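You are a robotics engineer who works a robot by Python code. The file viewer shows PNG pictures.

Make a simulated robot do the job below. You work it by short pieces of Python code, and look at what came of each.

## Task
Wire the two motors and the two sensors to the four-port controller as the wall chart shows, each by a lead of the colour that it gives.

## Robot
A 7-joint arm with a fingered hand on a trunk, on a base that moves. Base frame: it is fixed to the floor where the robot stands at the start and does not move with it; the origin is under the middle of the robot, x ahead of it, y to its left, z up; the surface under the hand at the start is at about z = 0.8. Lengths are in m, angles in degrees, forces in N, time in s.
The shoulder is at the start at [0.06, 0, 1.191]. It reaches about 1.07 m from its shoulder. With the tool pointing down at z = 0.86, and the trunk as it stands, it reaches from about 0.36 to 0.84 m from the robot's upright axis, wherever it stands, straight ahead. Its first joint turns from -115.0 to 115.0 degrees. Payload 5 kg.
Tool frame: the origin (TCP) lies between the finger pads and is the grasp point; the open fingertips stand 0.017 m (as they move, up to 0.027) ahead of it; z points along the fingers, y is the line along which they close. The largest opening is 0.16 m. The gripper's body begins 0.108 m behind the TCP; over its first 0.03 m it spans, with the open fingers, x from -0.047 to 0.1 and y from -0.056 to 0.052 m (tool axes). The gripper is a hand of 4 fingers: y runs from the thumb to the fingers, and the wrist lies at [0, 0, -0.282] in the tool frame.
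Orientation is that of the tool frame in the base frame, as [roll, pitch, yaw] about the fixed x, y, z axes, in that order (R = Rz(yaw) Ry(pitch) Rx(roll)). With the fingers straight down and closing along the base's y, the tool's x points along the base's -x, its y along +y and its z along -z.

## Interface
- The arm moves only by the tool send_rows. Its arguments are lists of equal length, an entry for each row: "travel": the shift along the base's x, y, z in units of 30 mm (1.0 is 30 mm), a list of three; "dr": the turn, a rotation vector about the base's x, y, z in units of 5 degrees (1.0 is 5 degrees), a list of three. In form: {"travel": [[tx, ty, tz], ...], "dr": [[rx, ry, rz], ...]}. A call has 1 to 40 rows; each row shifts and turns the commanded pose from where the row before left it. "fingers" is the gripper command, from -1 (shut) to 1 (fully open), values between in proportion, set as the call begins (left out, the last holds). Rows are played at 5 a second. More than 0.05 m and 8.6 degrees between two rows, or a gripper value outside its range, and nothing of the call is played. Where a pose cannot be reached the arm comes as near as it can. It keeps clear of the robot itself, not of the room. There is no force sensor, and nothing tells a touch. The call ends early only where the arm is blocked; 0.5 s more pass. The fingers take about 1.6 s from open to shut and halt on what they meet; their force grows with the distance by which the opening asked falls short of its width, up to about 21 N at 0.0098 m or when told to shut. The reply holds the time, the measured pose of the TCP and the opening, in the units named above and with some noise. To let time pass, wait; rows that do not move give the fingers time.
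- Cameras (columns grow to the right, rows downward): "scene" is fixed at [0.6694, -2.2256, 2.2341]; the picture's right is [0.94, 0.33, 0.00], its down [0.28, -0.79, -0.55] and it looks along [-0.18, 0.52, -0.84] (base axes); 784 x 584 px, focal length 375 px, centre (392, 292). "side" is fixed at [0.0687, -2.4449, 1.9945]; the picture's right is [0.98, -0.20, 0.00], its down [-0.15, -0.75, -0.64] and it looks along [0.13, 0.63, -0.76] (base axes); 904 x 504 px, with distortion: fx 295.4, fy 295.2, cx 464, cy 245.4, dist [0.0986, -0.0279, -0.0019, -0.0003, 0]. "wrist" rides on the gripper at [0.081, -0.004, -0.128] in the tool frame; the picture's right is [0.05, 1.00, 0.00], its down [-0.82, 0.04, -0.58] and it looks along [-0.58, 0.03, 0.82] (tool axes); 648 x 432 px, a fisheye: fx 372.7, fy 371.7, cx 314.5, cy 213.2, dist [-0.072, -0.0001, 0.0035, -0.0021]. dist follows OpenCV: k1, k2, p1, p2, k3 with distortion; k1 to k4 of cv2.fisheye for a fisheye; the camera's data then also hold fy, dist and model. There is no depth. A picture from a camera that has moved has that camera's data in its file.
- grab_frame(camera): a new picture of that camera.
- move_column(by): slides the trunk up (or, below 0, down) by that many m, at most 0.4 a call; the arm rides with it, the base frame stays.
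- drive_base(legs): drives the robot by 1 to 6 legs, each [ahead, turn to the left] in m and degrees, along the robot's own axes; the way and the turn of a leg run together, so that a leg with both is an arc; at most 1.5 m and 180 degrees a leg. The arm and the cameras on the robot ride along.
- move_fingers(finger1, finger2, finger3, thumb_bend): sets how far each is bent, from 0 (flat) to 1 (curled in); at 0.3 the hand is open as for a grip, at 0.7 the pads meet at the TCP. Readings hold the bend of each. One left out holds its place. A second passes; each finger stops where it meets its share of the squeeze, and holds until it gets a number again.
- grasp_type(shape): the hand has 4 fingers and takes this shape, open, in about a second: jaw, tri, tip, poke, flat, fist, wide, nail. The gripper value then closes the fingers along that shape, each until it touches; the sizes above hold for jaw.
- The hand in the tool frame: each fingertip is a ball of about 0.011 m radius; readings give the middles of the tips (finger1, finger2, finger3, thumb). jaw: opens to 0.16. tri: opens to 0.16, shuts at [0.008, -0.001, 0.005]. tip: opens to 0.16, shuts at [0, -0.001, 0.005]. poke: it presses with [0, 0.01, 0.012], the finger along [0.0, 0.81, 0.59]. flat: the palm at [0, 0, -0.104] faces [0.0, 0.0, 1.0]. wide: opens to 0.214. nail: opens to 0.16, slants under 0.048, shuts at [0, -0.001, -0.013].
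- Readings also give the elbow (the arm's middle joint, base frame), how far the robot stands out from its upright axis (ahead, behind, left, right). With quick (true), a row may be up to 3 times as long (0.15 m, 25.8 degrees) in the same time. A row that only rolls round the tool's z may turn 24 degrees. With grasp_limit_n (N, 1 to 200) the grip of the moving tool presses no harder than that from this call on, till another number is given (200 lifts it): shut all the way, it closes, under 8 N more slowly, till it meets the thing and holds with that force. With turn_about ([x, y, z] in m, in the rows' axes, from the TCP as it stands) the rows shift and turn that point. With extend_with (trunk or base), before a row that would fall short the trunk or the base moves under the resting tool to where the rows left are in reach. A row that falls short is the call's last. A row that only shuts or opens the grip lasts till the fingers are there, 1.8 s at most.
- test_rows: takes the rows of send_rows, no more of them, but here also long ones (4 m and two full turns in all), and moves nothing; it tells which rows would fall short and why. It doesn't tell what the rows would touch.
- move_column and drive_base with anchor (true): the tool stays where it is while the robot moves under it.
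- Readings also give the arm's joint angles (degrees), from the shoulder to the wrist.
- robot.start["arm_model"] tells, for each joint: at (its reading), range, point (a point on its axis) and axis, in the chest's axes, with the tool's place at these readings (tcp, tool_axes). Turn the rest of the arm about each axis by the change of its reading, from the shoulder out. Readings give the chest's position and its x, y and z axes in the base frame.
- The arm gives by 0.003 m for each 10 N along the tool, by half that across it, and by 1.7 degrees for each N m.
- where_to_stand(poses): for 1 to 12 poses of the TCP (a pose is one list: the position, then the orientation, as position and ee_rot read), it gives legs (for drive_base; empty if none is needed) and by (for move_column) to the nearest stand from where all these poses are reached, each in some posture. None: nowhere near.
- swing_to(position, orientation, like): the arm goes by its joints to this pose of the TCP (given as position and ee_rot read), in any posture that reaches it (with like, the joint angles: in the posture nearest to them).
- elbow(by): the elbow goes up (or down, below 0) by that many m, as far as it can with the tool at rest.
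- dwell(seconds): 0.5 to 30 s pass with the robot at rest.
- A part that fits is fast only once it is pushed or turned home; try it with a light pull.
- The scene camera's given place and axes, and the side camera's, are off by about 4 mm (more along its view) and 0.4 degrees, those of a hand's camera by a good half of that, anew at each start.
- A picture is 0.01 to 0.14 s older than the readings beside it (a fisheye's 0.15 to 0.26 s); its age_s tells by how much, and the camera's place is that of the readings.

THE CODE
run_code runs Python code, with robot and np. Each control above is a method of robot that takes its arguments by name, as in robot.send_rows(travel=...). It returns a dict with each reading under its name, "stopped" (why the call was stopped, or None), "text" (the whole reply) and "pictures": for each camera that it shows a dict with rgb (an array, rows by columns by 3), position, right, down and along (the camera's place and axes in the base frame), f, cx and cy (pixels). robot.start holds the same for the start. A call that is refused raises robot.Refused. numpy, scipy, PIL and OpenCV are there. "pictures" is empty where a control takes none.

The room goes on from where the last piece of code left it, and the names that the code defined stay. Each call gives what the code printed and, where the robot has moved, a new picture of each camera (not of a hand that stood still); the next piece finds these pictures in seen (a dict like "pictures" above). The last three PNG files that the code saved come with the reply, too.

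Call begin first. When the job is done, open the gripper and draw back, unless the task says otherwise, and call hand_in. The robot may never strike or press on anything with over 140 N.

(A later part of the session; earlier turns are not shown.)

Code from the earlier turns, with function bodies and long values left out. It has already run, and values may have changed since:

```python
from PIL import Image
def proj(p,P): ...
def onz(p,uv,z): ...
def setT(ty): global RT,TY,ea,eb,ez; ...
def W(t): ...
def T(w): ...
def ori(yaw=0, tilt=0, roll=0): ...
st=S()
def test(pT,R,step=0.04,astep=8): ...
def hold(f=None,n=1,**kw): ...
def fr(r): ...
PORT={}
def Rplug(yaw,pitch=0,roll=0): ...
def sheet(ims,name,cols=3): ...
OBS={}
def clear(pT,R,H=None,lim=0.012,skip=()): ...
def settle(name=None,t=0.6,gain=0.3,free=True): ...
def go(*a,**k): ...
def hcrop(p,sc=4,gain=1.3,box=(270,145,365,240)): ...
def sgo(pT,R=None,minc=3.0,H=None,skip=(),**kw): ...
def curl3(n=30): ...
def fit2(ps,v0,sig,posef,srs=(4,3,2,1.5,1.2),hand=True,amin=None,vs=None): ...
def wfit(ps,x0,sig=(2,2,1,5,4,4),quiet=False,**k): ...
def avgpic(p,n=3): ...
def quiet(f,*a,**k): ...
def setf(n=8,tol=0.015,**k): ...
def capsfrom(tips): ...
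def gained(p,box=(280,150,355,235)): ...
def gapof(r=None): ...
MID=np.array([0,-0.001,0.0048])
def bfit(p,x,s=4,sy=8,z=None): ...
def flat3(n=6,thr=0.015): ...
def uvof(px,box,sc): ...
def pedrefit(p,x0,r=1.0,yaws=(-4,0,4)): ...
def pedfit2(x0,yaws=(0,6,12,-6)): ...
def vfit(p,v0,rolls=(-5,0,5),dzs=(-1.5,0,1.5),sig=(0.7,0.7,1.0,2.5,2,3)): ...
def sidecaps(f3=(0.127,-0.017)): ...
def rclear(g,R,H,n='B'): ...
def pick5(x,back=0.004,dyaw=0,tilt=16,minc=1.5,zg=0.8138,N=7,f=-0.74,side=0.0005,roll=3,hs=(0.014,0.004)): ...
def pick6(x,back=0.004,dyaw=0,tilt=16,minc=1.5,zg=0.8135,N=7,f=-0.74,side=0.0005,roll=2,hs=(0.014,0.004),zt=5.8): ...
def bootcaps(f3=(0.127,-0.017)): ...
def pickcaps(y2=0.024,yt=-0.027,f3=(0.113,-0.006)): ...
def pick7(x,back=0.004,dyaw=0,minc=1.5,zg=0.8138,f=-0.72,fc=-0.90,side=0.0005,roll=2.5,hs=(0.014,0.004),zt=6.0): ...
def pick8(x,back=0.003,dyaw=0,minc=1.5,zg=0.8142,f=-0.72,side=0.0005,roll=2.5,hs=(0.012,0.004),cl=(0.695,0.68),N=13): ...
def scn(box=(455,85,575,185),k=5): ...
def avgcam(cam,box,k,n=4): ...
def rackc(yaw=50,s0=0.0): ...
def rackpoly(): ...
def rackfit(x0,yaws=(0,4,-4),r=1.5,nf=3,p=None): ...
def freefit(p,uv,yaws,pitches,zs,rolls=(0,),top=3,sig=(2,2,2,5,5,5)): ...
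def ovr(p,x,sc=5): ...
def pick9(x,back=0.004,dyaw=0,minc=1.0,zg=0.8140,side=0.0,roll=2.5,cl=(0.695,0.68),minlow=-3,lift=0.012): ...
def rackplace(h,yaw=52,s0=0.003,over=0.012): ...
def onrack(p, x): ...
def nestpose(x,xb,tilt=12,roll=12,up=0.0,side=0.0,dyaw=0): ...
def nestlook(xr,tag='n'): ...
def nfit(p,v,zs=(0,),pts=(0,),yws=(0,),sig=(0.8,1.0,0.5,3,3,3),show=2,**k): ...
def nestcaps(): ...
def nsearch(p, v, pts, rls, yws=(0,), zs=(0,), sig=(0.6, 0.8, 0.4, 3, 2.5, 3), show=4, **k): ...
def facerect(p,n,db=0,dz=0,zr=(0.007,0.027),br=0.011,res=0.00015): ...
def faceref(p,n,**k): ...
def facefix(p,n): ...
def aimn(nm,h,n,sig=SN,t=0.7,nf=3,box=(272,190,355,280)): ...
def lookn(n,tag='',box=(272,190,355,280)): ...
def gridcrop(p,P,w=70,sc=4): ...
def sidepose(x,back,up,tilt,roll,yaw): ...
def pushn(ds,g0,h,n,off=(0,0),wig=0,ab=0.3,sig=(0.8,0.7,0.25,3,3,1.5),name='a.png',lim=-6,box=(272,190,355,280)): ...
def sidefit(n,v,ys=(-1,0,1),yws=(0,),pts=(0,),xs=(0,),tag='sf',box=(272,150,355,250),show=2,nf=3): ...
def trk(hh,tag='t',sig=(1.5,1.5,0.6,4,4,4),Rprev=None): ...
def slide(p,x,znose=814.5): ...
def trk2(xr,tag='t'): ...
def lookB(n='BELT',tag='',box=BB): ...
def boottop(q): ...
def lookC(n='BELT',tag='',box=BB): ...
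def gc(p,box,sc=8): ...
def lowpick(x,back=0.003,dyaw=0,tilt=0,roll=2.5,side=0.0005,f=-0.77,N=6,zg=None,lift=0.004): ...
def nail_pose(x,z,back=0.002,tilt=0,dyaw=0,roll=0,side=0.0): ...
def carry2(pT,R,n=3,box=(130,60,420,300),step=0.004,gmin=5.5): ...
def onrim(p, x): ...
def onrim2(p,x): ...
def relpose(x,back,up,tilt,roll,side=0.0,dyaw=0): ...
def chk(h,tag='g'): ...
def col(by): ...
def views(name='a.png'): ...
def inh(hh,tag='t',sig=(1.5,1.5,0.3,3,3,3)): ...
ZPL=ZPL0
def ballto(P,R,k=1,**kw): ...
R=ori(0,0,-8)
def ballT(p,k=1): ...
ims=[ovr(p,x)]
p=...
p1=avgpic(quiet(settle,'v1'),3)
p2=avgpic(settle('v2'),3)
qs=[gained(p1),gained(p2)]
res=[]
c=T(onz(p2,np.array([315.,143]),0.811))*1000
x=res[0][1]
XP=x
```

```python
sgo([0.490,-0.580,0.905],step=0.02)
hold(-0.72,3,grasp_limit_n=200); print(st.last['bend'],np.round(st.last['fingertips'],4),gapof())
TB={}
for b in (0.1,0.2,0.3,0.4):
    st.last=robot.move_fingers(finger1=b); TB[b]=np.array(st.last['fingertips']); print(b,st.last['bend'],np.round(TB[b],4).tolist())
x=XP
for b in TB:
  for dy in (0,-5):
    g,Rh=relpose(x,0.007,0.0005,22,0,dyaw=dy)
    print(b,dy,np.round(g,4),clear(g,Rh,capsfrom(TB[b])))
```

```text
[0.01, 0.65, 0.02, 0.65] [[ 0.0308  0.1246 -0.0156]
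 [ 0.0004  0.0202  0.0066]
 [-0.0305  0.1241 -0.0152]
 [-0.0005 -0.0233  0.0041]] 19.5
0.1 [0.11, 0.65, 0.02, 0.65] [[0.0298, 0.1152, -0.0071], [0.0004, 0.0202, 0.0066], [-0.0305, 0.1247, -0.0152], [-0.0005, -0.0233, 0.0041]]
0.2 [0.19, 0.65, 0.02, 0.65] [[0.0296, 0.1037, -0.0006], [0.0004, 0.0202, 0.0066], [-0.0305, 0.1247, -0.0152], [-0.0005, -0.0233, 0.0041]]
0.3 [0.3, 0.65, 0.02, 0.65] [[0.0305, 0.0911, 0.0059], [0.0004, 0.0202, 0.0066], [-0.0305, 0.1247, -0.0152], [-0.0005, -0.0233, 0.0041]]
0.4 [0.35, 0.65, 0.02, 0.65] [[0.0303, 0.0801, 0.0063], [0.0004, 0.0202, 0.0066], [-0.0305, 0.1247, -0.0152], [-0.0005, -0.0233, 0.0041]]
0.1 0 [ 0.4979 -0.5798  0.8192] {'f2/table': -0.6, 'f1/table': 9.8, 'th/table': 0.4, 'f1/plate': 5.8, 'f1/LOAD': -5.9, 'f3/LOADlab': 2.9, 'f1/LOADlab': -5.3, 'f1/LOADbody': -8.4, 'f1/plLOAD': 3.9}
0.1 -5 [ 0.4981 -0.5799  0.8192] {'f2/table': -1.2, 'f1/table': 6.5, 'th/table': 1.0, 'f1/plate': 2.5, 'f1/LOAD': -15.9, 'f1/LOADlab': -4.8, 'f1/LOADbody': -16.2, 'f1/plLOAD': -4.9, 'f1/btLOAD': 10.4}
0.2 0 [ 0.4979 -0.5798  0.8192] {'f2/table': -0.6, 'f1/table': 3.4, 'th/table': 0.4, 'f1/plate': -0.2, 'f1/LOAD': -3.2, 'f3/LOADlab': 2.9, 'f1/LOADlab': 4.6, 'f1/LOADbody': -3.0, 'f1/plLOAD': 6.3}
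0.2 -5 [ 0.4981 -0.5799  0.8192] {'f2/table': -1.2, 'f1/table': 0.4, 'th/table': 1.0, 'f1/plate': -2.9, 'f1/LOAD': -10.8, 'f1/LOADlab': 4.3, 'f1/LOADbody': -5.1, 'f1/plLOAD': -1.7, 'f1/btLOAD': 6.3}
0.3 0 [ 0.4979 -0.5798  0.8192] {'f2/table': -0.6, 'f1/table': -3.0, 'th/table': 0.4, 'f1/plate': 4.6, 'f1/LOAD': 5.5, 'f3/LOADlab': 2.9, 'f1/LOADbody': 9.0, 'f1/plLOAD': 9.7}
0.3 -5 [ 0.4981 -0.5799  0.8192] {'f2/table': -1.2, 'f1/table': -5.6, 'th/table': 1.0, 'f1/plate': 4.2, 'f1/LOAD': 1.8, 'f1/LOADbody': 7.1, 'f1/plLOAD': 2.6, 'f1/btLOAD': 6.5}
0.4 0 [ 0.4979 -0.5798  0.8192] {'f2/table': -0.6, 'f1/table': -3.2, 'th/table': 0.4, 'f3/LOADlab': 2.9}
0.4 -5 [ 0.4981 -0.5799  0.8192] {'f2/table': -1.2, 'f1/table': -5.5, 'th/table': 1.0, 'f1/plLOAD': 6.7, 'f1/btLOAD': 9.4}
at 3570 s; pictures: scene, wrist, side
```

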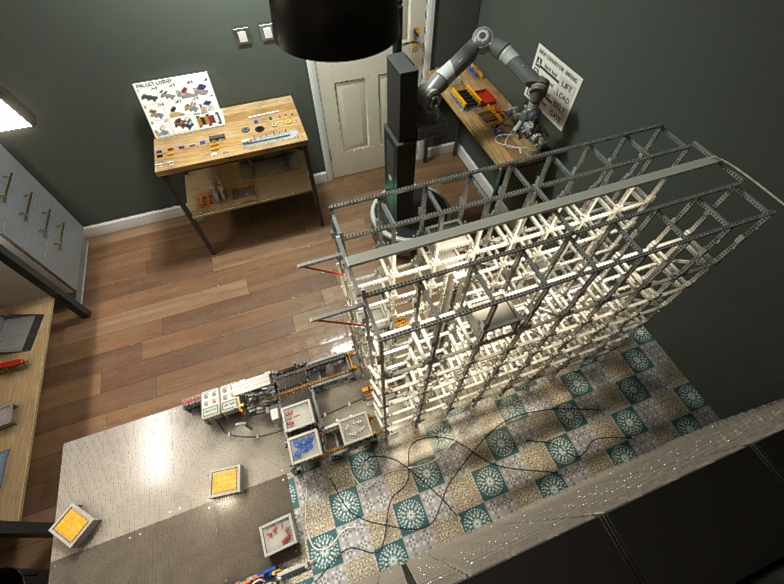

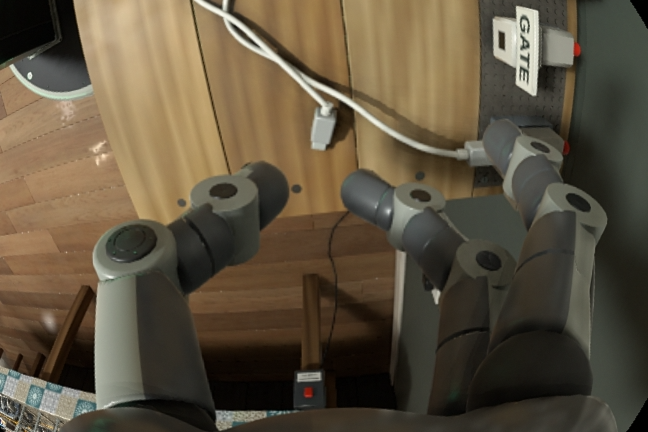

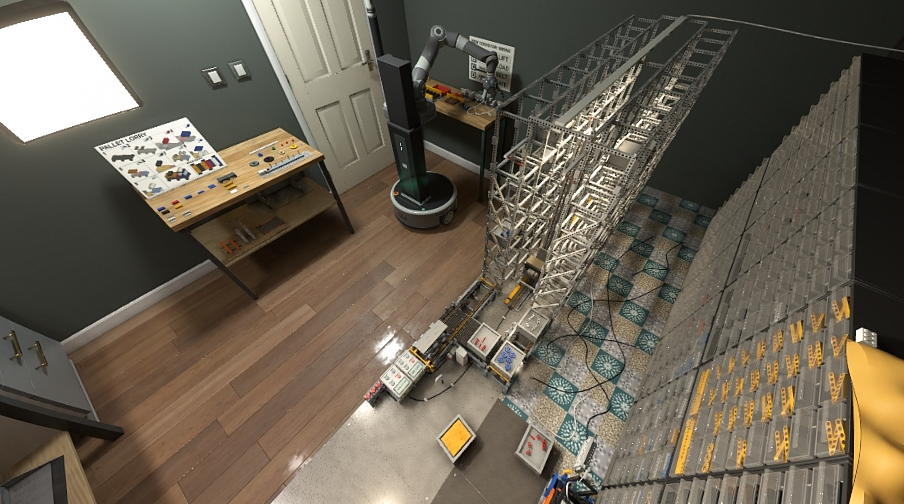

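```python
x=XP
t0=TB[0.4].copy()
for f3 in (0,0.2):
  t=t0.copy()
  if f3: t[2]=[-0.03,0.1037,-0.0006]
  for tl in (16,18,20):
    for rl in (2,3.5):
      g,Rh=relpose(x,0.0075,0.0008,tl,rl,dyaw=-2); print(f3,tl,rl,clear(g,Rh,capsfrom(t),lim=0.008))
print('--- GATE final')
tg=np.array([[0.0308,0.1246,-0.0156],[0,0.0165,0.0066],[-0.0305,0.1247,-0.0152],[0,-0.0195,0.0041]])
xg=[PORT['GATE'][0]*1000-10.85,PORT['GATE'][1]*1000,PORT['GATE'][2]*1000,0,0,0]
for tl in (14,16,18,20,24):
  for rl in (0,2,4):
    g,Rh=relpose(xg,0.0065,0.0008,tl,rl); print(tl,rl,clear(g,Rh,capsfrom(tg),lim=0.008))
```

```text
0 16 2 {'f2/table': 0.3, 'f1/table': 2.1, 'th/table': 0.3, 'f1/plLOAD': 8.0}
0 16 3.5 {'f2/table': 0.9, 'f1/table': 4.1, 'th/table': -0.2, 'f1/plLOAD': 7.3}
0 18 2 {'f2/table': 0.3, 'f1/table': 1.1, 'th/table': 0.3}
0 18 3.5 {'f2/table': 0.9, 'f1/table': 3.1, 'th/table': -0.2, 'f1/plLOAD': 7.8}
0 20 2 {'f2/table': 0.3, 'f1/table': 0.0, 'th/table': 0.3}
0 20 3.5 {'f2/table': 0.9, 'f1/table': 2.0, 'th/table': -0.2}
0.2 16 2 {'f2/table': 0.3, 'f1/table': 2.1, 'f3/table': 6.7, 'th/table': 0.3, 'f1/plLOAD': 8.0}
0.2 16 3.5 {'f2/table': 0.9, 'f1/table': 4.1, 'th/table': -0.2, 'f1/plLOAD': 7.3}
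0.2 18 2 {'f2/table': 0.3, 'f1/table': 1.1, 'f3/table': 7.7, 'th/table': 0.3}
0.2 18 3.5 {'f2/table': 0.9, 'f1/table': 3.1, 'th/table': -0.2, 'f1/plLOAD': 7.8}
0.2 20 2 {'f2/table': 0.3, 'f1/table': 0.0, 'th/table': 0.3}
0.2 20 3.5 {'f2/table': 0.9, 'f1/table': 2.0, 'th/table': -0.2}
--- GATE final
14 0 {'f3/ctrl': -16.8, 'f3/buttons': -2.5, 'f2/GATE': 6.4, 'th/GATE': 5.2, 'th/GATElab': 7.8}
14 2 {'f3/ctrl': -12.5, 'f3/buttons': -2.8, 'f2/GATE': 6.4, 'th/GATE': 5.2, 'th/GATElab': 7.9}
14 4 {'f3/ctrl': -8.1, 'f3/buttons': -2.7, 'f2/GATE': 6.4, 'th/GATE': 5.2}
16 0 {'f3/ctrl': -16.0, 'f3/buttons': -1.3, 'f2/GATE': 6.3, 'th/GATE': 5.2}
16 2 {'f3/ctrl': -11.6, 'f3/buttons': -1.6, 'f2/GATE': 6.3, 'th/GATE': 5.2}
16 4 {'f3/ctrl': -7.3, 'f3/buttons': -1.6, 'f2/GATE': 6.3, 'th/GATE': 5.2}
18 0 {'f3/ctrl': -15.2, 'f3/buttons': -0.2, 'f2/GATE': 6.3, 'th/GATE': 5.3}
18 2 {'f3/ctrl': -10.8, 'f3/buttons': -0.5, 'f2/GATE': 6.3, 'th/GATE': 5.3}
18 4 {'f3/ctrl': -6.5, 'f3/buttons': -0.6, 'f2/GATE': 6.3, 'th/GATE': 5.3}
20 0 {'f3/ctrl': -14.4, 'f3/buttons': 1.0, 'f2/GATE': 6.2, 'th/GATE': 5.3}
20 2 {'f3/ctrl': -10.1, 'f3/buttons': 0.5, 'f2/GATE': 6.2, 'th/GATE': 5.3}
20 4 {'f3/ctrl': -5.7, 'f3/buttons': 0.5, 'f2/GATE': 6.2, 'th/GATE': 5.3}
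24 0 {'f3/ctrl': -13.0, 'f3/buttons': 3.2, 'f2/GATE': 6.1, 'th/GATE': 5.3}
24 2 {'f3/ctrl': -8.7, 'f3/buttons': 2.7, 'f2/GATE': 6.1, 'th/GATE': 5.3}
24 4 {'f3/ctrl': -4.3, 'f3/buttons': 2.5, 'f2/GATE': 6.1, 'th/GATE': 5.3}
at 3570 s; pictures: none, as the robot has not moved
```

```python
import linecache,re
keys=sorted([k for k in linecache.cache if re.match(r'code\d+$',k)],key=lambda k:int(k[4:]))
n=0
for k in keys:
    for l in linecache.cache[k][2]:
        if re.search(r'finger3\s*=\s*(1|0\.[6-9])',l) or re.search(r'finger2\s*=\s*(1|0\.[7-9])',l):
            print(k,l.strip()[:230]); n+=1
print(n)
tg[2]=[-0.03,-0.025,-0.053]
for tl in (14,16,18,20,24):
    g,Rh=relpose(xg,0.0065,0.0008,tl,2); print(tl,clear(g,Rh,capsfrom(tg),lim=0.012))
for n in ('GATE','GATElab','GATEbody','ctrl','buttons'): print(n,np.round(OBS[n][0],4),np.round(OBS[n][1],4))
```

```text
code16 for kw in [dict(finger3=1.0),dict(finger1=1.0),dict(finger2=0.62,thumb_bend=0.62),dict(finger1=0.0),dict(finger1=0.85,finger3=0.85),dict(finger1=0,finger3=0)]:
code17 for kw in [dict(finger1=1.0,finger3=1.0),dict(finger2=0.665,thumb_bend=0.665),dict(finger1=0.0),dict(finger2=0.62,thumb_bend=0.62)]:
code22 r=robot.move_fingers(finger2=0.75,thumb_bend=0.75); fr(r)
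code30 r=robot.move_fingers(finger2=0.75,thumb_bend=0.75); p=settle('i3',1.0)
code46 r=robot.move_fingers(finger3=0.66); p=settle(t=1); fr(st.last); ims+=[overlay(p,[fromtool(p,*held)],sc=6,box=BOX)]; show(p,'b.png',1.5)
code50 r=robot.move_fingers(finger3=1.0); st.last=r; fr(r)
code51 r=robot.move_fingers(finger3=1.0); st.last=r; fr(r)
code52 r=robot.move_fingers(finger3=1.0); st.last=r
code103 r=robot.move_fingers(finger3=1.0); st.last=r; B.append(r['bend'][2])
code120 setf(n=25,finger1=0,finger2=0.69,finger3=1.0,thumb_bend=0.0)
code124 setf(n=25,finger1=0,finger3=1.0)
code126 r=robot.move_fingers(finger2=0.76,thumb_bend=0.76); st.last=r; fr(r); ims.append(hcrop(snap(),4,1.5,(270,150,360,240)))
code139 r=robot.move_fingers(finger2=0.76,thumb_bend=0.76); st.last=r; fr(r)
code147 r=robot.move_fingers(finger2=0.78,thumb_bend=0.78); st.last=r; fr(r)
code148 r=robot.move_fingers(finger2=0.78); st.last=r; fr(r)
code148 r=robot.move_fingers(finger2=0.78); st.last=r; fr(r)
code191 r=robot.move_fingers(finger2=0.78,thumb_bend=0.78); st.last=r; fr(r)
code237 st.last=robot.move_fingers(finger2=0.9,thumb_bend=0.685); print(tp())
code237 st.last=robot.move_fingers(finger2=0.9); print(tp())
code238 st.last=robot.move_fingers(finger2=0.9); print(tp()); ims.append(hcrop(gained(snap()),4,1.0,(250,140,360,250)))
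code239 st.last=robot.move_fingers(finger2=0.70); print(tp())
code256 st.last=robot.move_fingers(finger2=0.705,thumb_bend=0.652); print(tp())
code354 st.last=robot.move_fingers(finger2=0.722,thumb_bend=0.625); print(tp()); ims=[hcrop(gained(snap()),4,1.0,(240,140,360,250))]
code354 st.last=robot.move_fingers(finger2=0.738,thumb_bend=0.643); print(tp()); ims.append(hcrop(gained(snap()),4,1.0,(240,140,360,250)))
code354 st.last=robot.move_fingers(finger2=0.750,thumb_bend=0.660); print(tp()); FB={'f2':0.75,'th':0.66}
code355 for a in (dict(thumb_bend=0.653),dict(finger2=0.752),dict(thumb_bend=0.646),dict(finger2=0.756)):
code371 st.last=robot.move_fingers(finger2=0.705,thumb_bend=0.70); print(tp())
code384 for a in (dict(finger2=0.740),dict(finger2=0.748),dict(thumb_bend=0.664)):
28
14 {'f2/GATE': 6.4, 'th/GATE': 5.2, 'f2/GATElab': 9.6, 'f3/GATElab': 2.3, 'th/GATElab': 7.9, 'f2/GATEbody': 11.7, 'th/GATEbody': 10.4}
16 {'f2/GATE': 6.3, 'th/GATE': 5.2, 'f2/GATElab': 9.9, 'f3/GATElab': 3.0, 'th/GATElab': 8.3, 'f2/GATEbody': 11.6, 'th/GATEbody': 10.4}
18 {'f2/GATE': 6.3, 'th/GATE': 5.3, 'f2/GATElab': 10.1, 'f3/GATElab': 3.9, 'th/GATElab': 8.6, 'f2/GATEbody': 11.6, 'th/GATEbody': 10.4}
20 {'f2/GATE': 6.2, 'th/GATE': 5.3, 'f2/GATElab': 10.3, 'f3/GATElab': 4.9, 'th/GATElab': 8.9, 'f2/GATEbody': 11.5, 'th/GATEbody': 10.5}
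24 {'f2/GATE': 6.1, 'th/GATE': 5.3, 'f2/GATElab': 10.7, 'f3/GATElab': 7.1, 'th/GATElab': 9.4, 'f2/GATEbody': 11.4, 'th/GATEbody': 10.5}
GATE [ 0.6181 -0.5261  0.8265] [0.0119 0.0135 0.0265]
GATElab [ 0.609  -0.5261  0.864 ] [0.002  0.0245 0.012 ]
GATEbody [ 0.6535 -0.5261  0.833 ] [0.0415 0.016  0.033 ]
ctrl [ 0.6471 -0.4115  0.835 ] [0.0409 0.0615 0.035 ]
buttons [ 0.65   -0.4375  0.8375] [0.03   0.0275 0.0375]
at 3570 s; pictures: none, as the robot has not moved
```

```python
hold(None,1,grasp_limit_n=200)
curl3()
st.last=robot.move_fingers(finger1=0.37); fr(st.last)
st.last=robot.move_fingers(finger1=0.37); fr(st.last); print(gapof())
x=XP
g,Rh=relpose(x,0.0075,0.0008,18,3,dyaw=-2)
print(test(g+[0,0,0.03],Rh)[:200])
sgo(g+[0,0,0.06],Rh,step=0.015,astep=4); sgo(g+[0,0,0.025],Rh,step=0.01); p=avgpic(settle('d0'),3)
xf=wfit([gained(p)],x,sig=(1.5,1.5,0.2,3,1.5,2))
ovr(p,xf).save('a.png')
```

```text
w 0.0846 bend [0.4, 0.65, 0.99, 0.65] tips [[0.0288, 0.0703, 0.006], [0.0004, 0.0202, 0.0066], [-0.0303, -0.0254, -0.0488], [0.0004, -0.0248, 0.0045]] None
w 0.0897 bend [0.37, 0.65, 1.0, 0.65] tips [[0.0304, 0.0764, 0.0071], [0.0004, 0.0202, 0.0066], [-0.0298, -0.0253, -0.0535], [0.0004, -0.0248, 0.0045]] None
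w 0.0897 bend [0.37, 0.65, 1.0, 0.65] tips [[0.0304, 0.0764, 0.0071], [0.0004, 0.0202, 0.0066], [-0.0298, -0.0253, -0.0535], [0.0004, -0.0248, 0.0045]] None
21.0
every row is in reach
fingertips at the last pose, as now bent (base frame): [[0.813, -0.078, 0.845], [0.772, -0.125, 0.844], [0.738, -0.171, 0.901], [0.73, -0.141, 0.845]]
clear {'f1/plLOAD': 7.7}
d0 T [ 0.4976 -0.5796  0.8445] dev [-0.2  0.2 -0.5] rot [0.2 0.1 0. ] f2 [0.0004, 0.0202, 0.0066] th [0.0004, -0.0248, 0.0045] J [-15, 60, -65, 97, -97, -76, 152]
world abz,yaw,pitch,roll [ 495.37 -586.56  811.71  253.06  -19.26    0.2 ] sd [0.06 0.18 0.2  0.26 0.6  0.55] n 58 med 0.11
at 3584 s; pictures: scene, wrist, side, a.png
```

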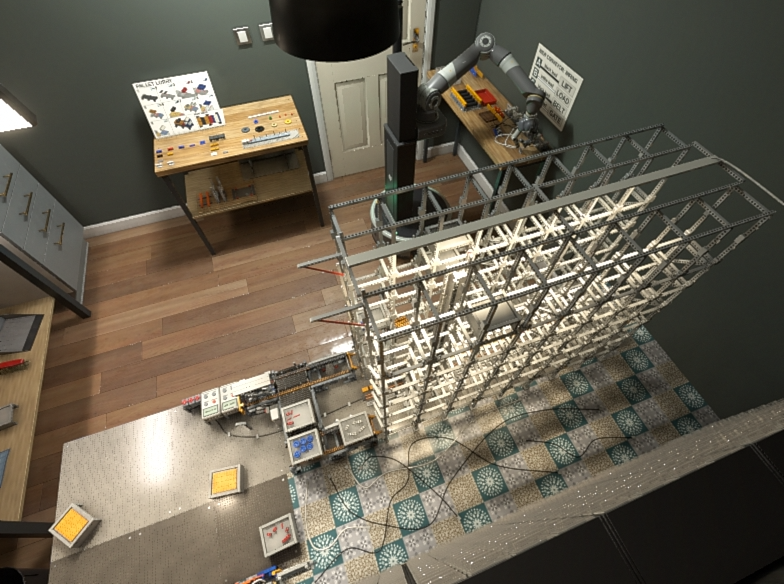

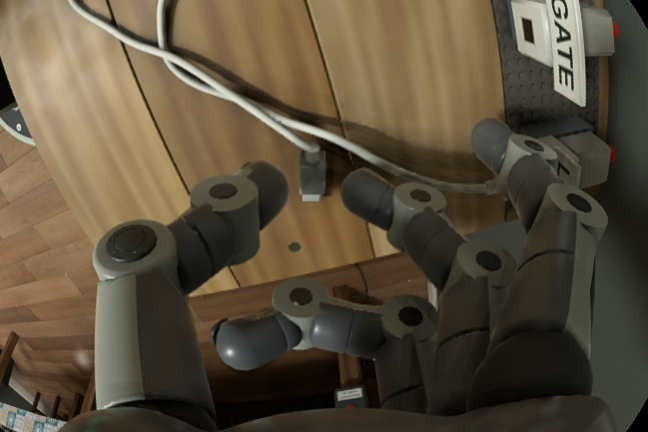

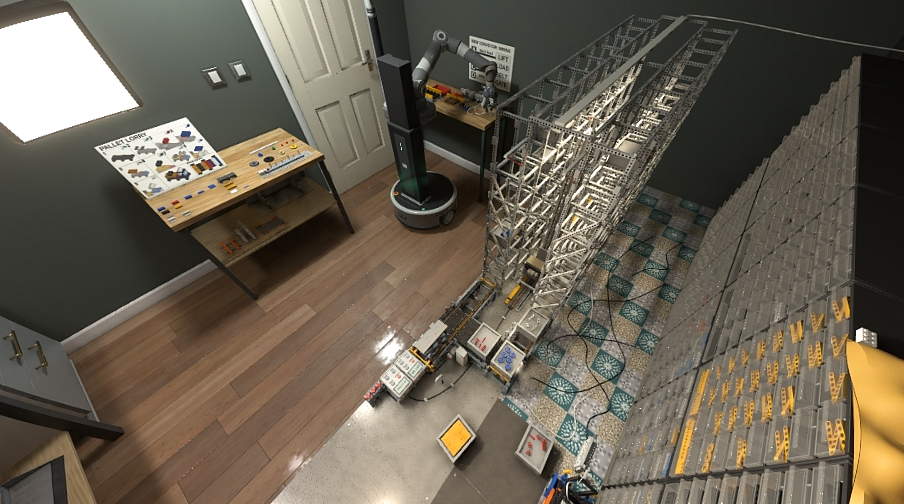

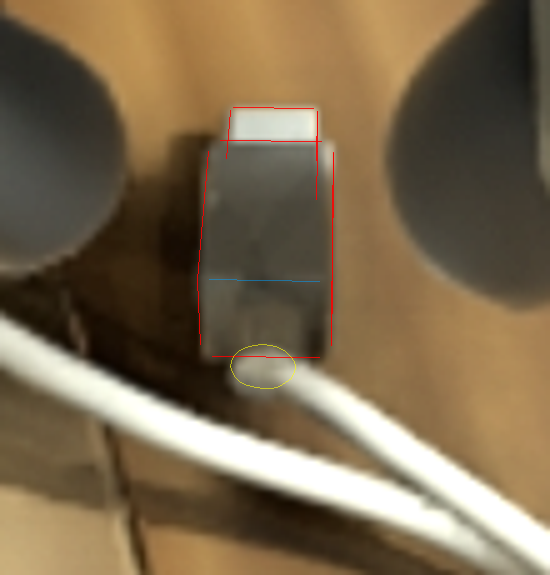

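```python
x=xf; ims=[]
for hg in (0.012,0.005,0.0015):
    g,Rh=relpose(x,0.007,0.0008,18,3,dyaw=-1,side=-0.0005)
    sgo(g+[0,0,hg],Rh,step=0.003,astep=2,minc=-1); xf,hh,mid=trk2(x); ims.append(trk2.im); x=xf
sheet(ims,'a.png',3)
```

```text
clear {'f1/plLOAD': 6.6}
s 157 [ 496.4 -585.5  811.7  256.1  -19.4   -1.9] h [ -5.2  -1.6  19.9 -18.6   3.9  -6. ] mid [-9.7 -0.1 12.7] pads [-8.  21.1 13.1] [-11.8 -23.7  10.4] dev [ 1.2 -0.4  0.1]
clear {'f1/plLOAD': 6.6, 'th/table': 4.8, 'f2/table': 5.3, 'f1/table': 5.6}
s 122 [ 497.2 -586.   811.7  251.6  -17.6    0.7] h [ -6.6  -1.   12.2 -16.4  -3.3   1. ] mid [-8.4 -0.4  5.2] pads [-9.6 20.8  3. ] [ -7.5 -24.2   5.8] dev [ 1.4 -0.4 -0.5]
clear {'f2/table': 2.5, 'f1/table': 4.5, 'th/table': 0.1, 'f1/plLOAD': 6.4}
s 162 [ 496.5 -586.5  811.8  250.7  -18.7    0.8] h [ -7.1  -2.3   8.6 -19.4  -0.   -2.7] mid [-7.9  1.2  1.3] pads [-7.7 22.5  0.5] [ -8.4 -22.5   0.3] dev [ 1.2 -0.5 -0.5]
at 3589 s; pictures: scene, wrist, side, a.png
```

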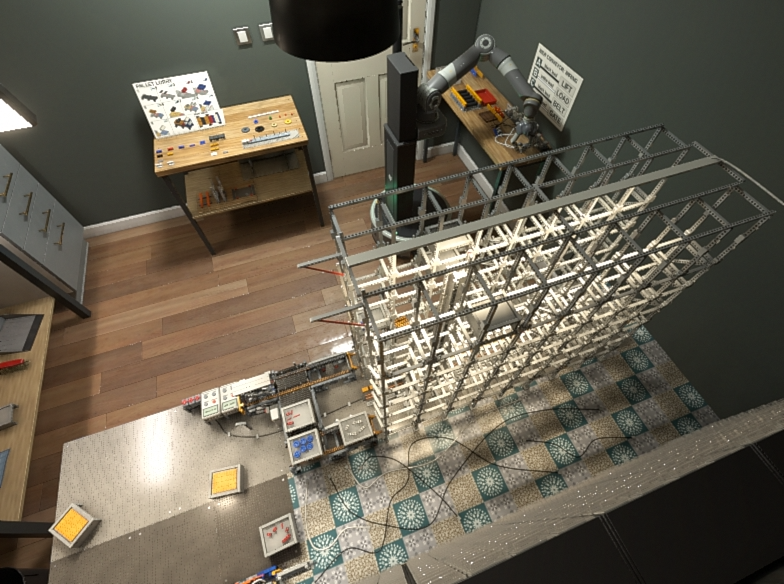

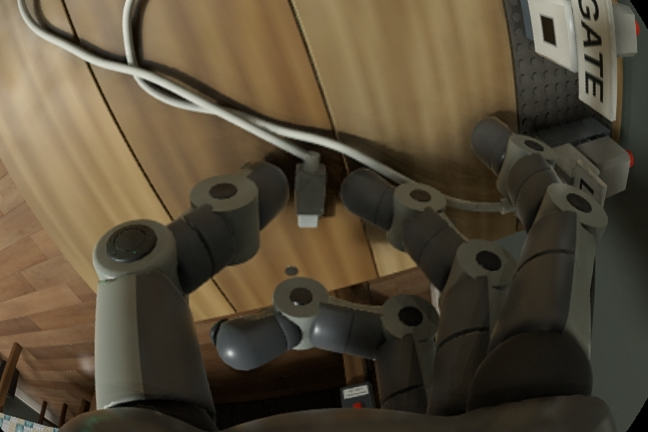

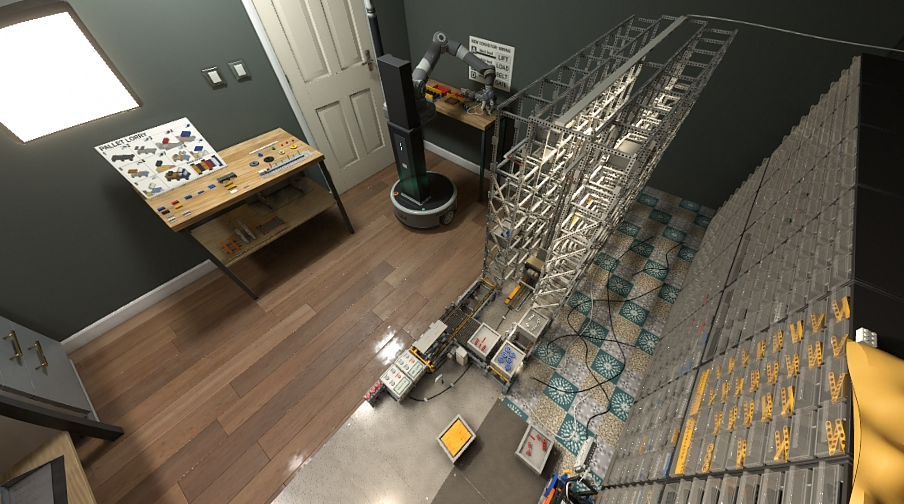

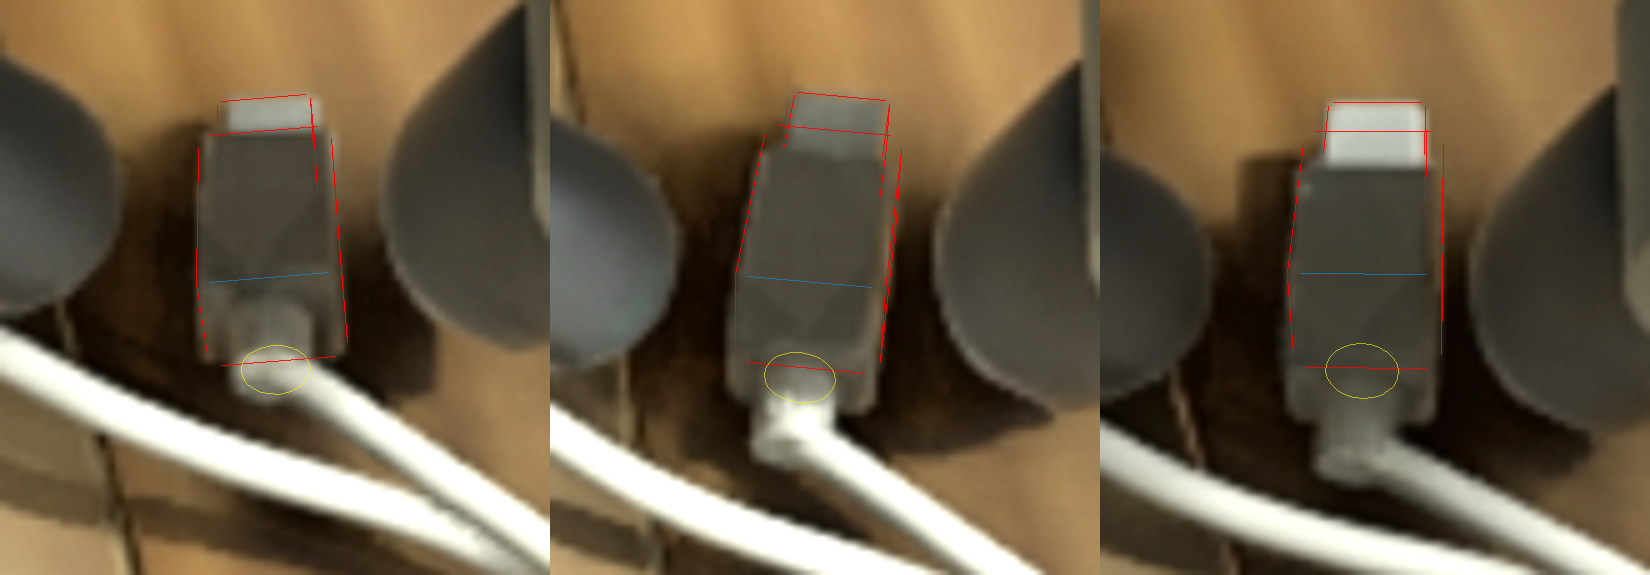

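```python
g0=T(st.p).copy()
fw=np.array([np.cos(np.radians(252)),np.sin(np.radians(252)),0])
go(g0+fw*0.004+[0,0,0.008],step=0.002); go(g0+fw*0.004+[0,0,0.026],step=0.004)
p=avgpic(quiet(settle,'u'),3)
x=freefit(p,proj(p,W([0.496,-0.586,0.811])),(248,254),(-20,-10,0),(808,810,812),sig=(2,2,0.5,5,5,3))
sheet([ovr(p,x),gridcrop(p,x[:3]/1000,w=55,sc=5)],'a.png',2)
```

```text
s 174 n 48 [ 497.1 -585.2  811.7  248.1    6.     6.1]
  s 132 n 46 [ 496.9 -586.1  809.7  247.6    5.3    4.5]
  s 128 n 39 [ 496.5 -587.4  809.8  248.     6.2    6.3]
(np.int64(253), np.int64(105), np.int64(363), np.int64(215))
at 3592 s; pictures: scene, wrist, side, a.png
```

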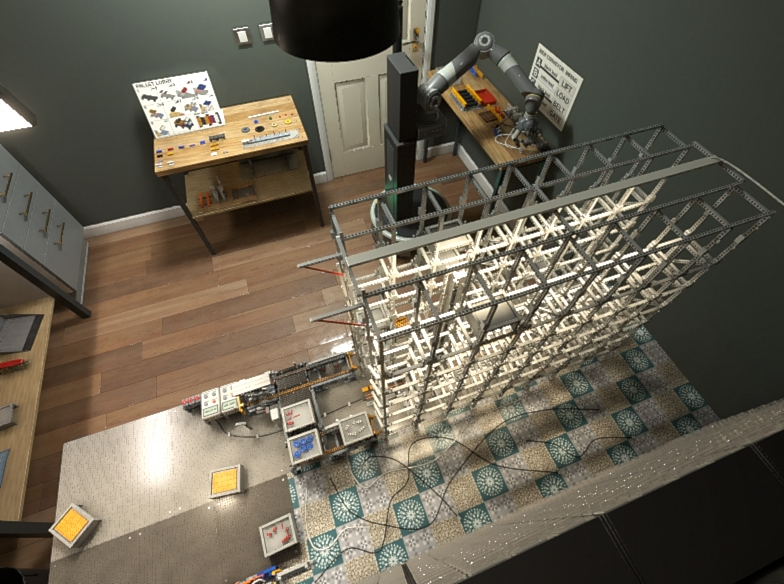

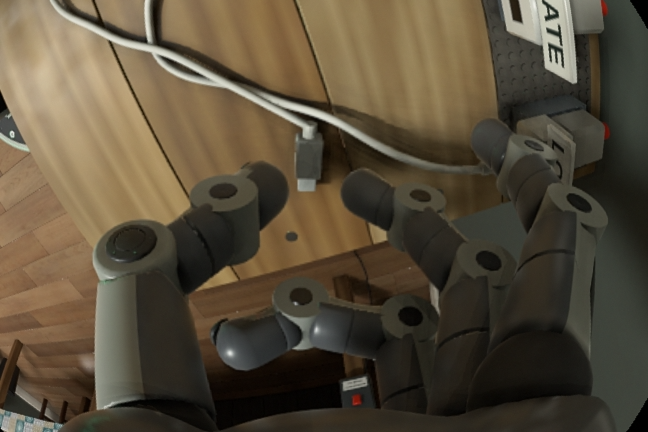

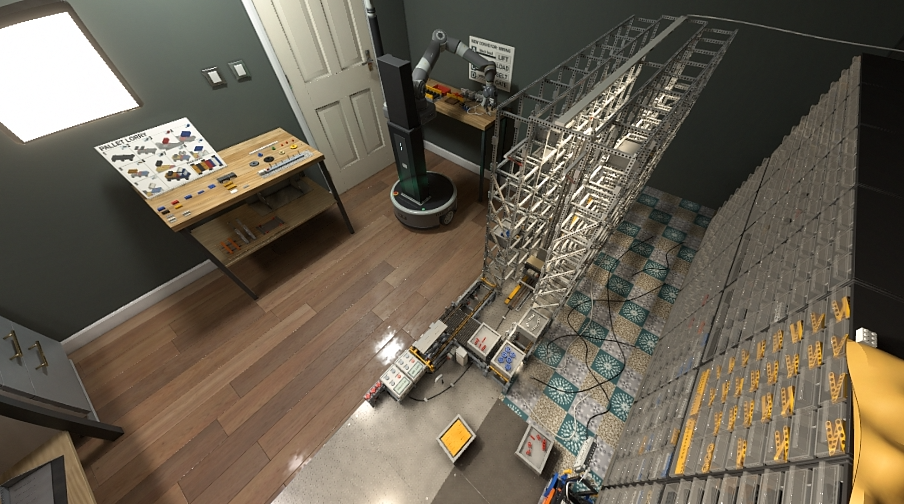

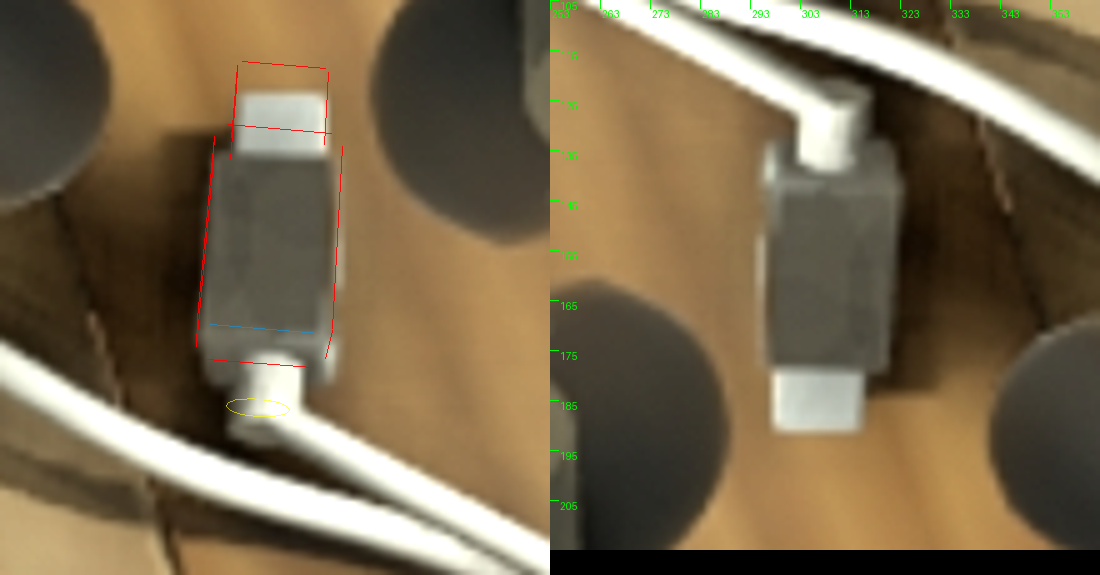

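```python
xb=bfit(p,[496,-587,ZPL,249,0,0],s=4,sy=4); print(xb)
sgo(T(st.p)+[0,0,0.02],step=0.01)
T3={}
for b in (0.9,0.85,0.8,0.77,0.74,0.72):
    quiet(setf,n=8,tol=0.006,finger3=b); r=st.last; T3[b]=np.array(r['fingertips'])[2]; print(b,r['bend'],T3[b])
p=avgpic(quiet(settle,'u'),3); xb=bfit(p,xb,s=3,sy=4); ovr(p,xb).save('a.png')
```

```text
bfit [ 497.4 -583.8  807.7  248.8] grey 0.35 n 33 med 0.34
[ 497.43620947 -583.79368852  807.70148014  248.80601905    0.00008179   -0.00169086]
clear {'f1/plLOAD': 0.7, 'f1/btLOAD': 3.8}
Traceback (most recent call last):
  File "code605", line 2, in <module>
    sgo(T(st.p)+[0,0,0.02],step=0.01)
    ~~~^^^^^^^^^^^^^^^^^^^^^^^^^^^^^^
  File "code45", line 18, in sgo
    if c and min(c.values())<minc: raise RuntimeError('too close')
                                   ^^^^^^^^^^^^^^^^^^^^^^^^^^^^^^^
RuntimeError: too close
at 3592 s; pictures: none, as the robot has not moved
```

```python
sgo(T(st.p)+[-0.005,0.002,0.0],step=0.005,minc=0); sgo(T(st.p)+[0,0,0.025],step=0.01,minc=2)
T3={}; T1={}
for b in (0.9,0.85,0.8,0.77,0.74,0.72):
    quiet(setf,n=8,tol=0.006,finger3=b); r=st.last; T3[b]=np.array(r['fingertips'])[2]; print(b,r['bend'],T3[b])
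for b in (0.4,0.45,0.5):
    quiet(setf,n=4,tol=0.006,finger1=b); r=st.last; T1[b]=np.array(r['fingertips'])[0]; print(b,r['bend'],T1[b])
p=avgpic(quiet(settle,'u'),3); xb=bfit(p,xb,s=3,sy=4); ovr(p,xb).save('a.png')
```

```text
clear {'f1/plLOAD': 0.7, 'f1/btLOAD': 3.8}
clear {'f1/plLOAD': 4.8, 'f1/btLOAD': 6.0}
0.9 [0.37, 0.65, 0.9, 0.65] [-0.0293 -0.0205 -0.0308]
0.85 [0.37, 0.65, 0.85, 0.65] [-0.0305 -0.0162 -0.0207]
0.8 [0.37, 0.65, 0.8, 0.65] [-0.0297 -0.0108 -0.0116]
0.77 [0.37, 0.65, 0.77, 0.65] [-0.0297 -0.0043 -0.0049]
0.74 [0.37, 0.65, 0.74, 0.65] [-0.0302  0.002   0.0011]
0.72 [0.37, 0.65, 0.72, 0.65] [-0.0297  0.0065  0.0026]
0.4 [0.4, 0.65, 0.72, 0.65] [0.03   0.0711 0.0054]
0.45 [0.45, 0.65, 0.72, 0.65] [0.03   0.0607 0.0062]
0.5 [0.5, 0.65, 0.72, 0.65] [0.0303 0.0513 0.0053]
bfit [ 496.5 -584.5  807.7  249.8] grey 0.42 n 53 med 0.27
at 3604 s; pictures: scene, wrist, side, a.png
```

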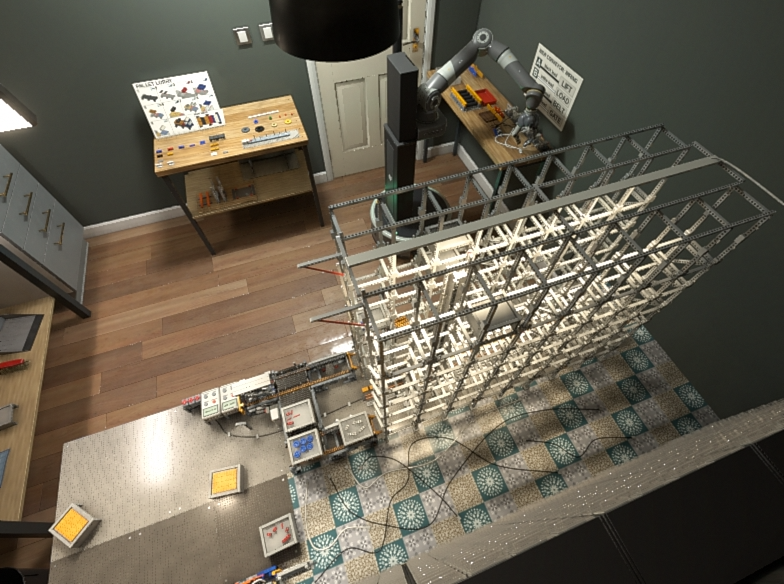

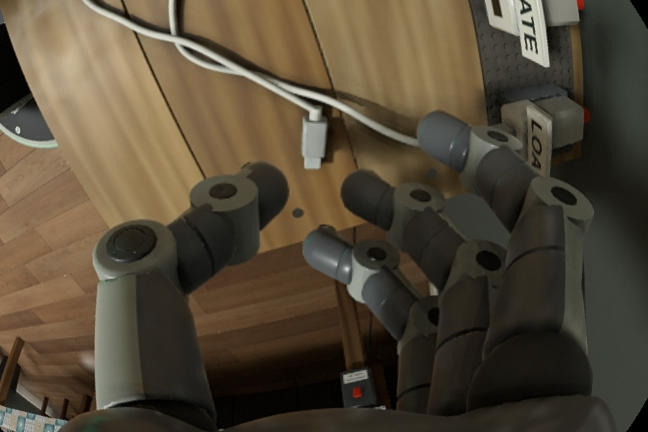

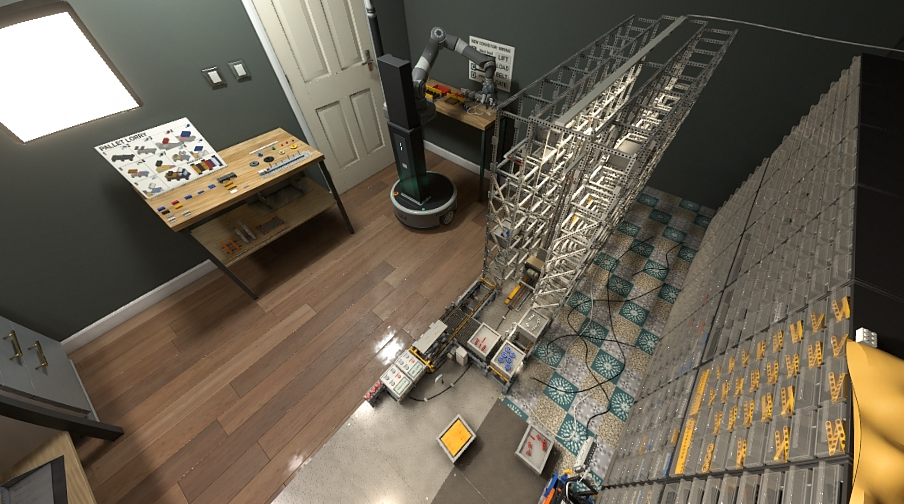

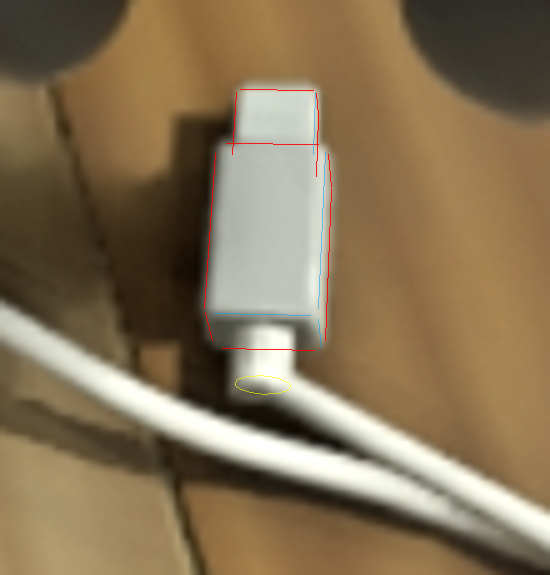

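```python
quiet(setf,n=6,tol=0.006,finger3=0.74); print(st.last['bend'],np.round(st.last['fingertips'],4).tolist())
def capsL():
    t=np.array(st.last['fingertips']); t2=t.copy(); t2[2]=[-0.03,-0.025,-0.053]; return capsfrom(t2)
def leverpose(x,zm,back=0.0063,tilt=-0.5,roll=2.5,dyaw=-3,side=0.0):
    Rp=Rplug(x[3]); c=T(W(np.array(x[:3])/1000)+Rp@np.array([-back,side,0])); c[2]=zm; Rh=ori(x[3]+dyaw,tilt,roll); return c-T(Rh@MID),Rh
def tipsin(p,x):
    Rp=Rplug(*x[3:]); return [np.round(Rp.T@(p['tcp']+p['Rt']@t-W(np.array(x[:3])/1000))*1000,1) for t in p['tips']]
x=xb; ims=[]
for zm in (0.840,0.826,0.820):
    g,Rh=leverpose(x,zm); sgo(g,Rh,step=0.008 if zm>0.83 else 0.003,astep=3,H=capsL(),minc=1.5)
    p=avgpic(quiet(settle,'lv',gain=0.3 if zm>0.825 else 0),3); x=bfit(p,x,s=2,sy=4); print(np.round(p['dev'],1),*tipsin(p,x)); ims.append(ovr(p,x))
print(st.last['joint angles']); sheet(ims,'a.png',3)
```

```text
[0.5, 0.65, 0.74, 0.65] [[0.0303, 0.0513, 0.0053], [0.0004, 0.0202, 0.0066], [-0.0302, 0.0031, 0.0013], [0.0004, -0.0248, 0.0045]]
bfit [ 497.4 -585.   807.7  248.4] grey 0.36 n 69 med 0.27
[-0.3 -0.  -0.9] [-35.4  51.7  34. ] [-6.3 20.  31. ] [23.9  0.9 35.6] [ -7.4 -25.   31. ]
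bfit [ 497.3 -585.3  807.7  249.1] grey 0.35 n 65 med 0.46
[ 0.4 -0.2  0.5] [-33.3  54.5  20.3] [-5.6 21.5 17.6] [23.7  1.1 22.3] [ -8.7 -23.5  17.9]
clear {'th/table': 4.3, 'f2/table': 6.1}
bfit [ 497.2 -585.5  807.7  249.3] grey 0.34 n 62 med 0.21
[-0.4 -0.5 -0.5] [-33.7  53.7  13.8] [-5.5 21.2 11.1] [24.1  1.3 15.8] [ -7.9 -23.8  11.4]
[-14.8, 61.7, -64.8, 97.5, -95.0, -74.2, 155.2]
at 3610 s; pictures: scene, wrist, side, a.png
```

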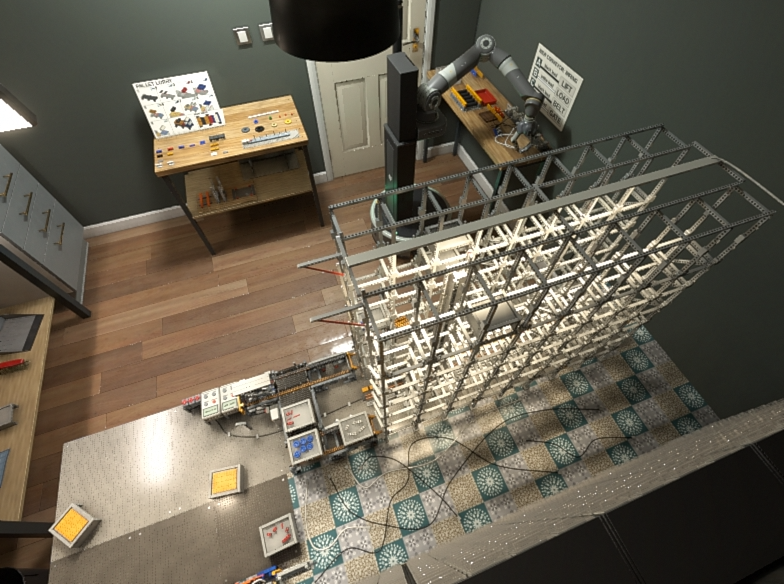

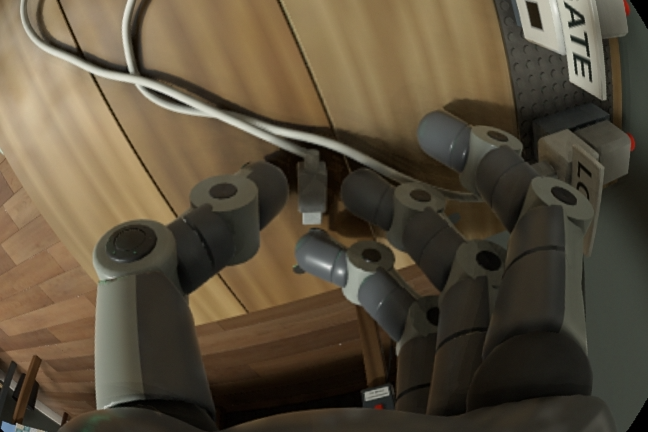

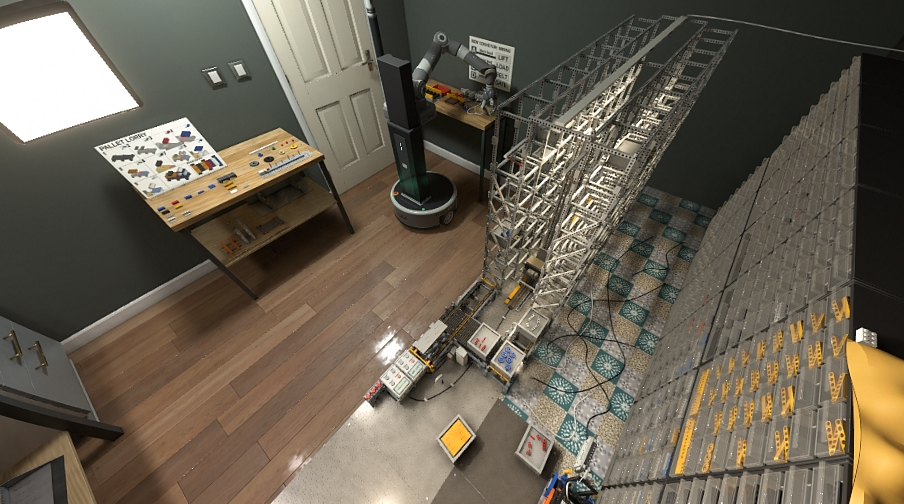

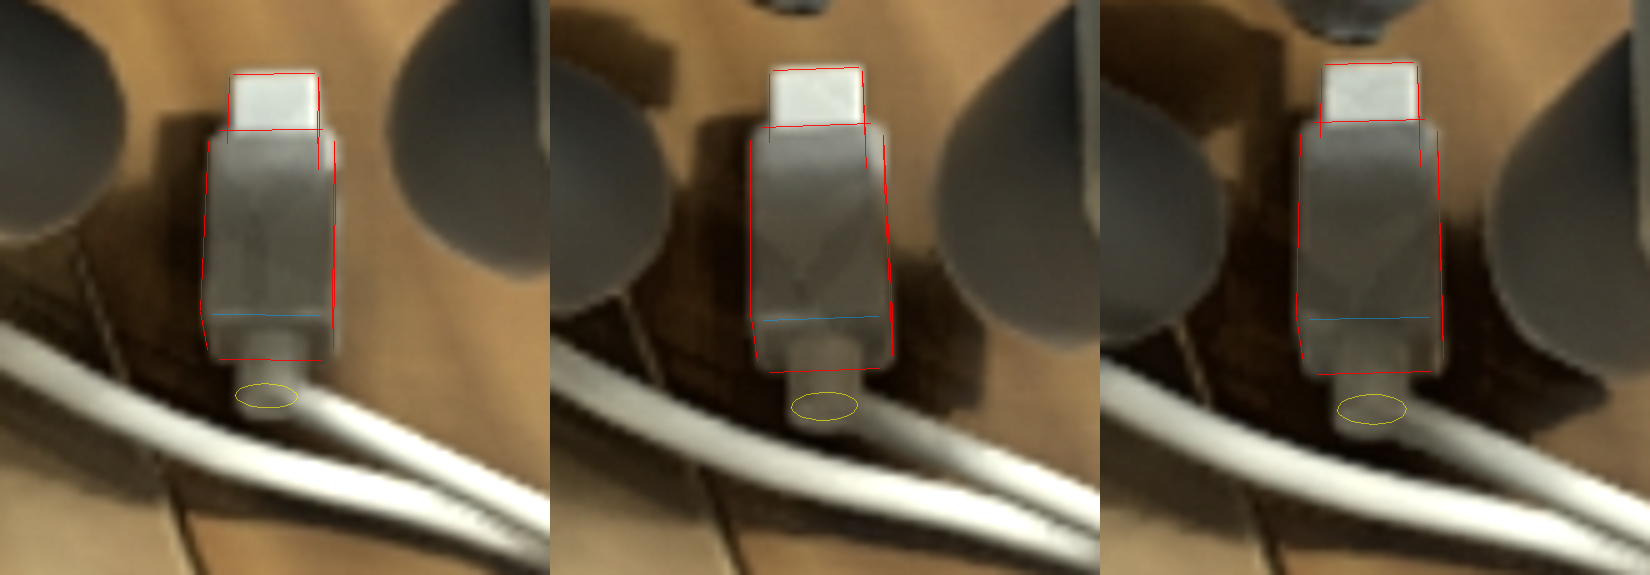

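```python
xflat=x.copy(); g0=T(st.p).copy(); ims=[]
def tipped(xf,th,dx=0):
    # pose of the plug tipped nose-down by th about its front lower edge
    Rp=RT.T@Rplug(xf[3]); e=np.array(xf[:3])+Rp@np.array([10.3+dx,0,-5.3]); R2=RT.T@Rplug(xf[3],-th,0)
    return np.r_[e+R2@np.array([-10.3,0,5.3]),xf[3],-th,0]
def tipfit(p,xf):
    q=gained(p); best=None
    for th in (0,4,8,12,16,19):
        for dx in (0,-1.5,-3):
            x0=tipped(xf,th,dx); xx=wfit([q],x0,sig=(1,1,0.1,2,1.5,2),quiet=True,srs=(2,1.5,1.2)); s=fit2.n/(fit2.med+0.15)
            if best is None or s>best[0]: best=(s,xx)
    return best
for d in (2.8,3.8,4.8):
    go(g0+[0,0,-d/1000],step=0.001); p=avgpic(quiet(settle,'lv',gain=0,free=False),3); s,xx=tipfit(p,xflat)
    print(d,'s %.0f'%s,np.round(xx,1),np.round(p['dev'],1),*tipsin(p,xx)[1:]); ims.append(ovr(p,xx))
sheet(ims,'a.png',3)
```

```text
2.8 s 191 [ 497.6 -584.6  807.7  249.5    0.9   -0.5] [0.5 0.7 0.4] [-5.3 21.3  9.2] [24.3  1.2 13.2] [ -7.9 -23.7   9.1]
3.8 s 153 [ 497.3 -586.4  810.8  248.6  -17.7    0.2] [0.8 0.1 0.1] [-8.2 21.4  2.1] [18.9  1.9 15.7] [-10.  -23.6   2. ]
4.8 s 159 [ 496.2 -587.9  810.8  248.4  -19.2   -0. ] [0.5 0.8 0.3] [-10.3  21.4   0.4] [15.5  2.  16.1] [-11.9 -23.7   0.1]
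at 3614 s; pictures: scene, wrist, side, a.png
```

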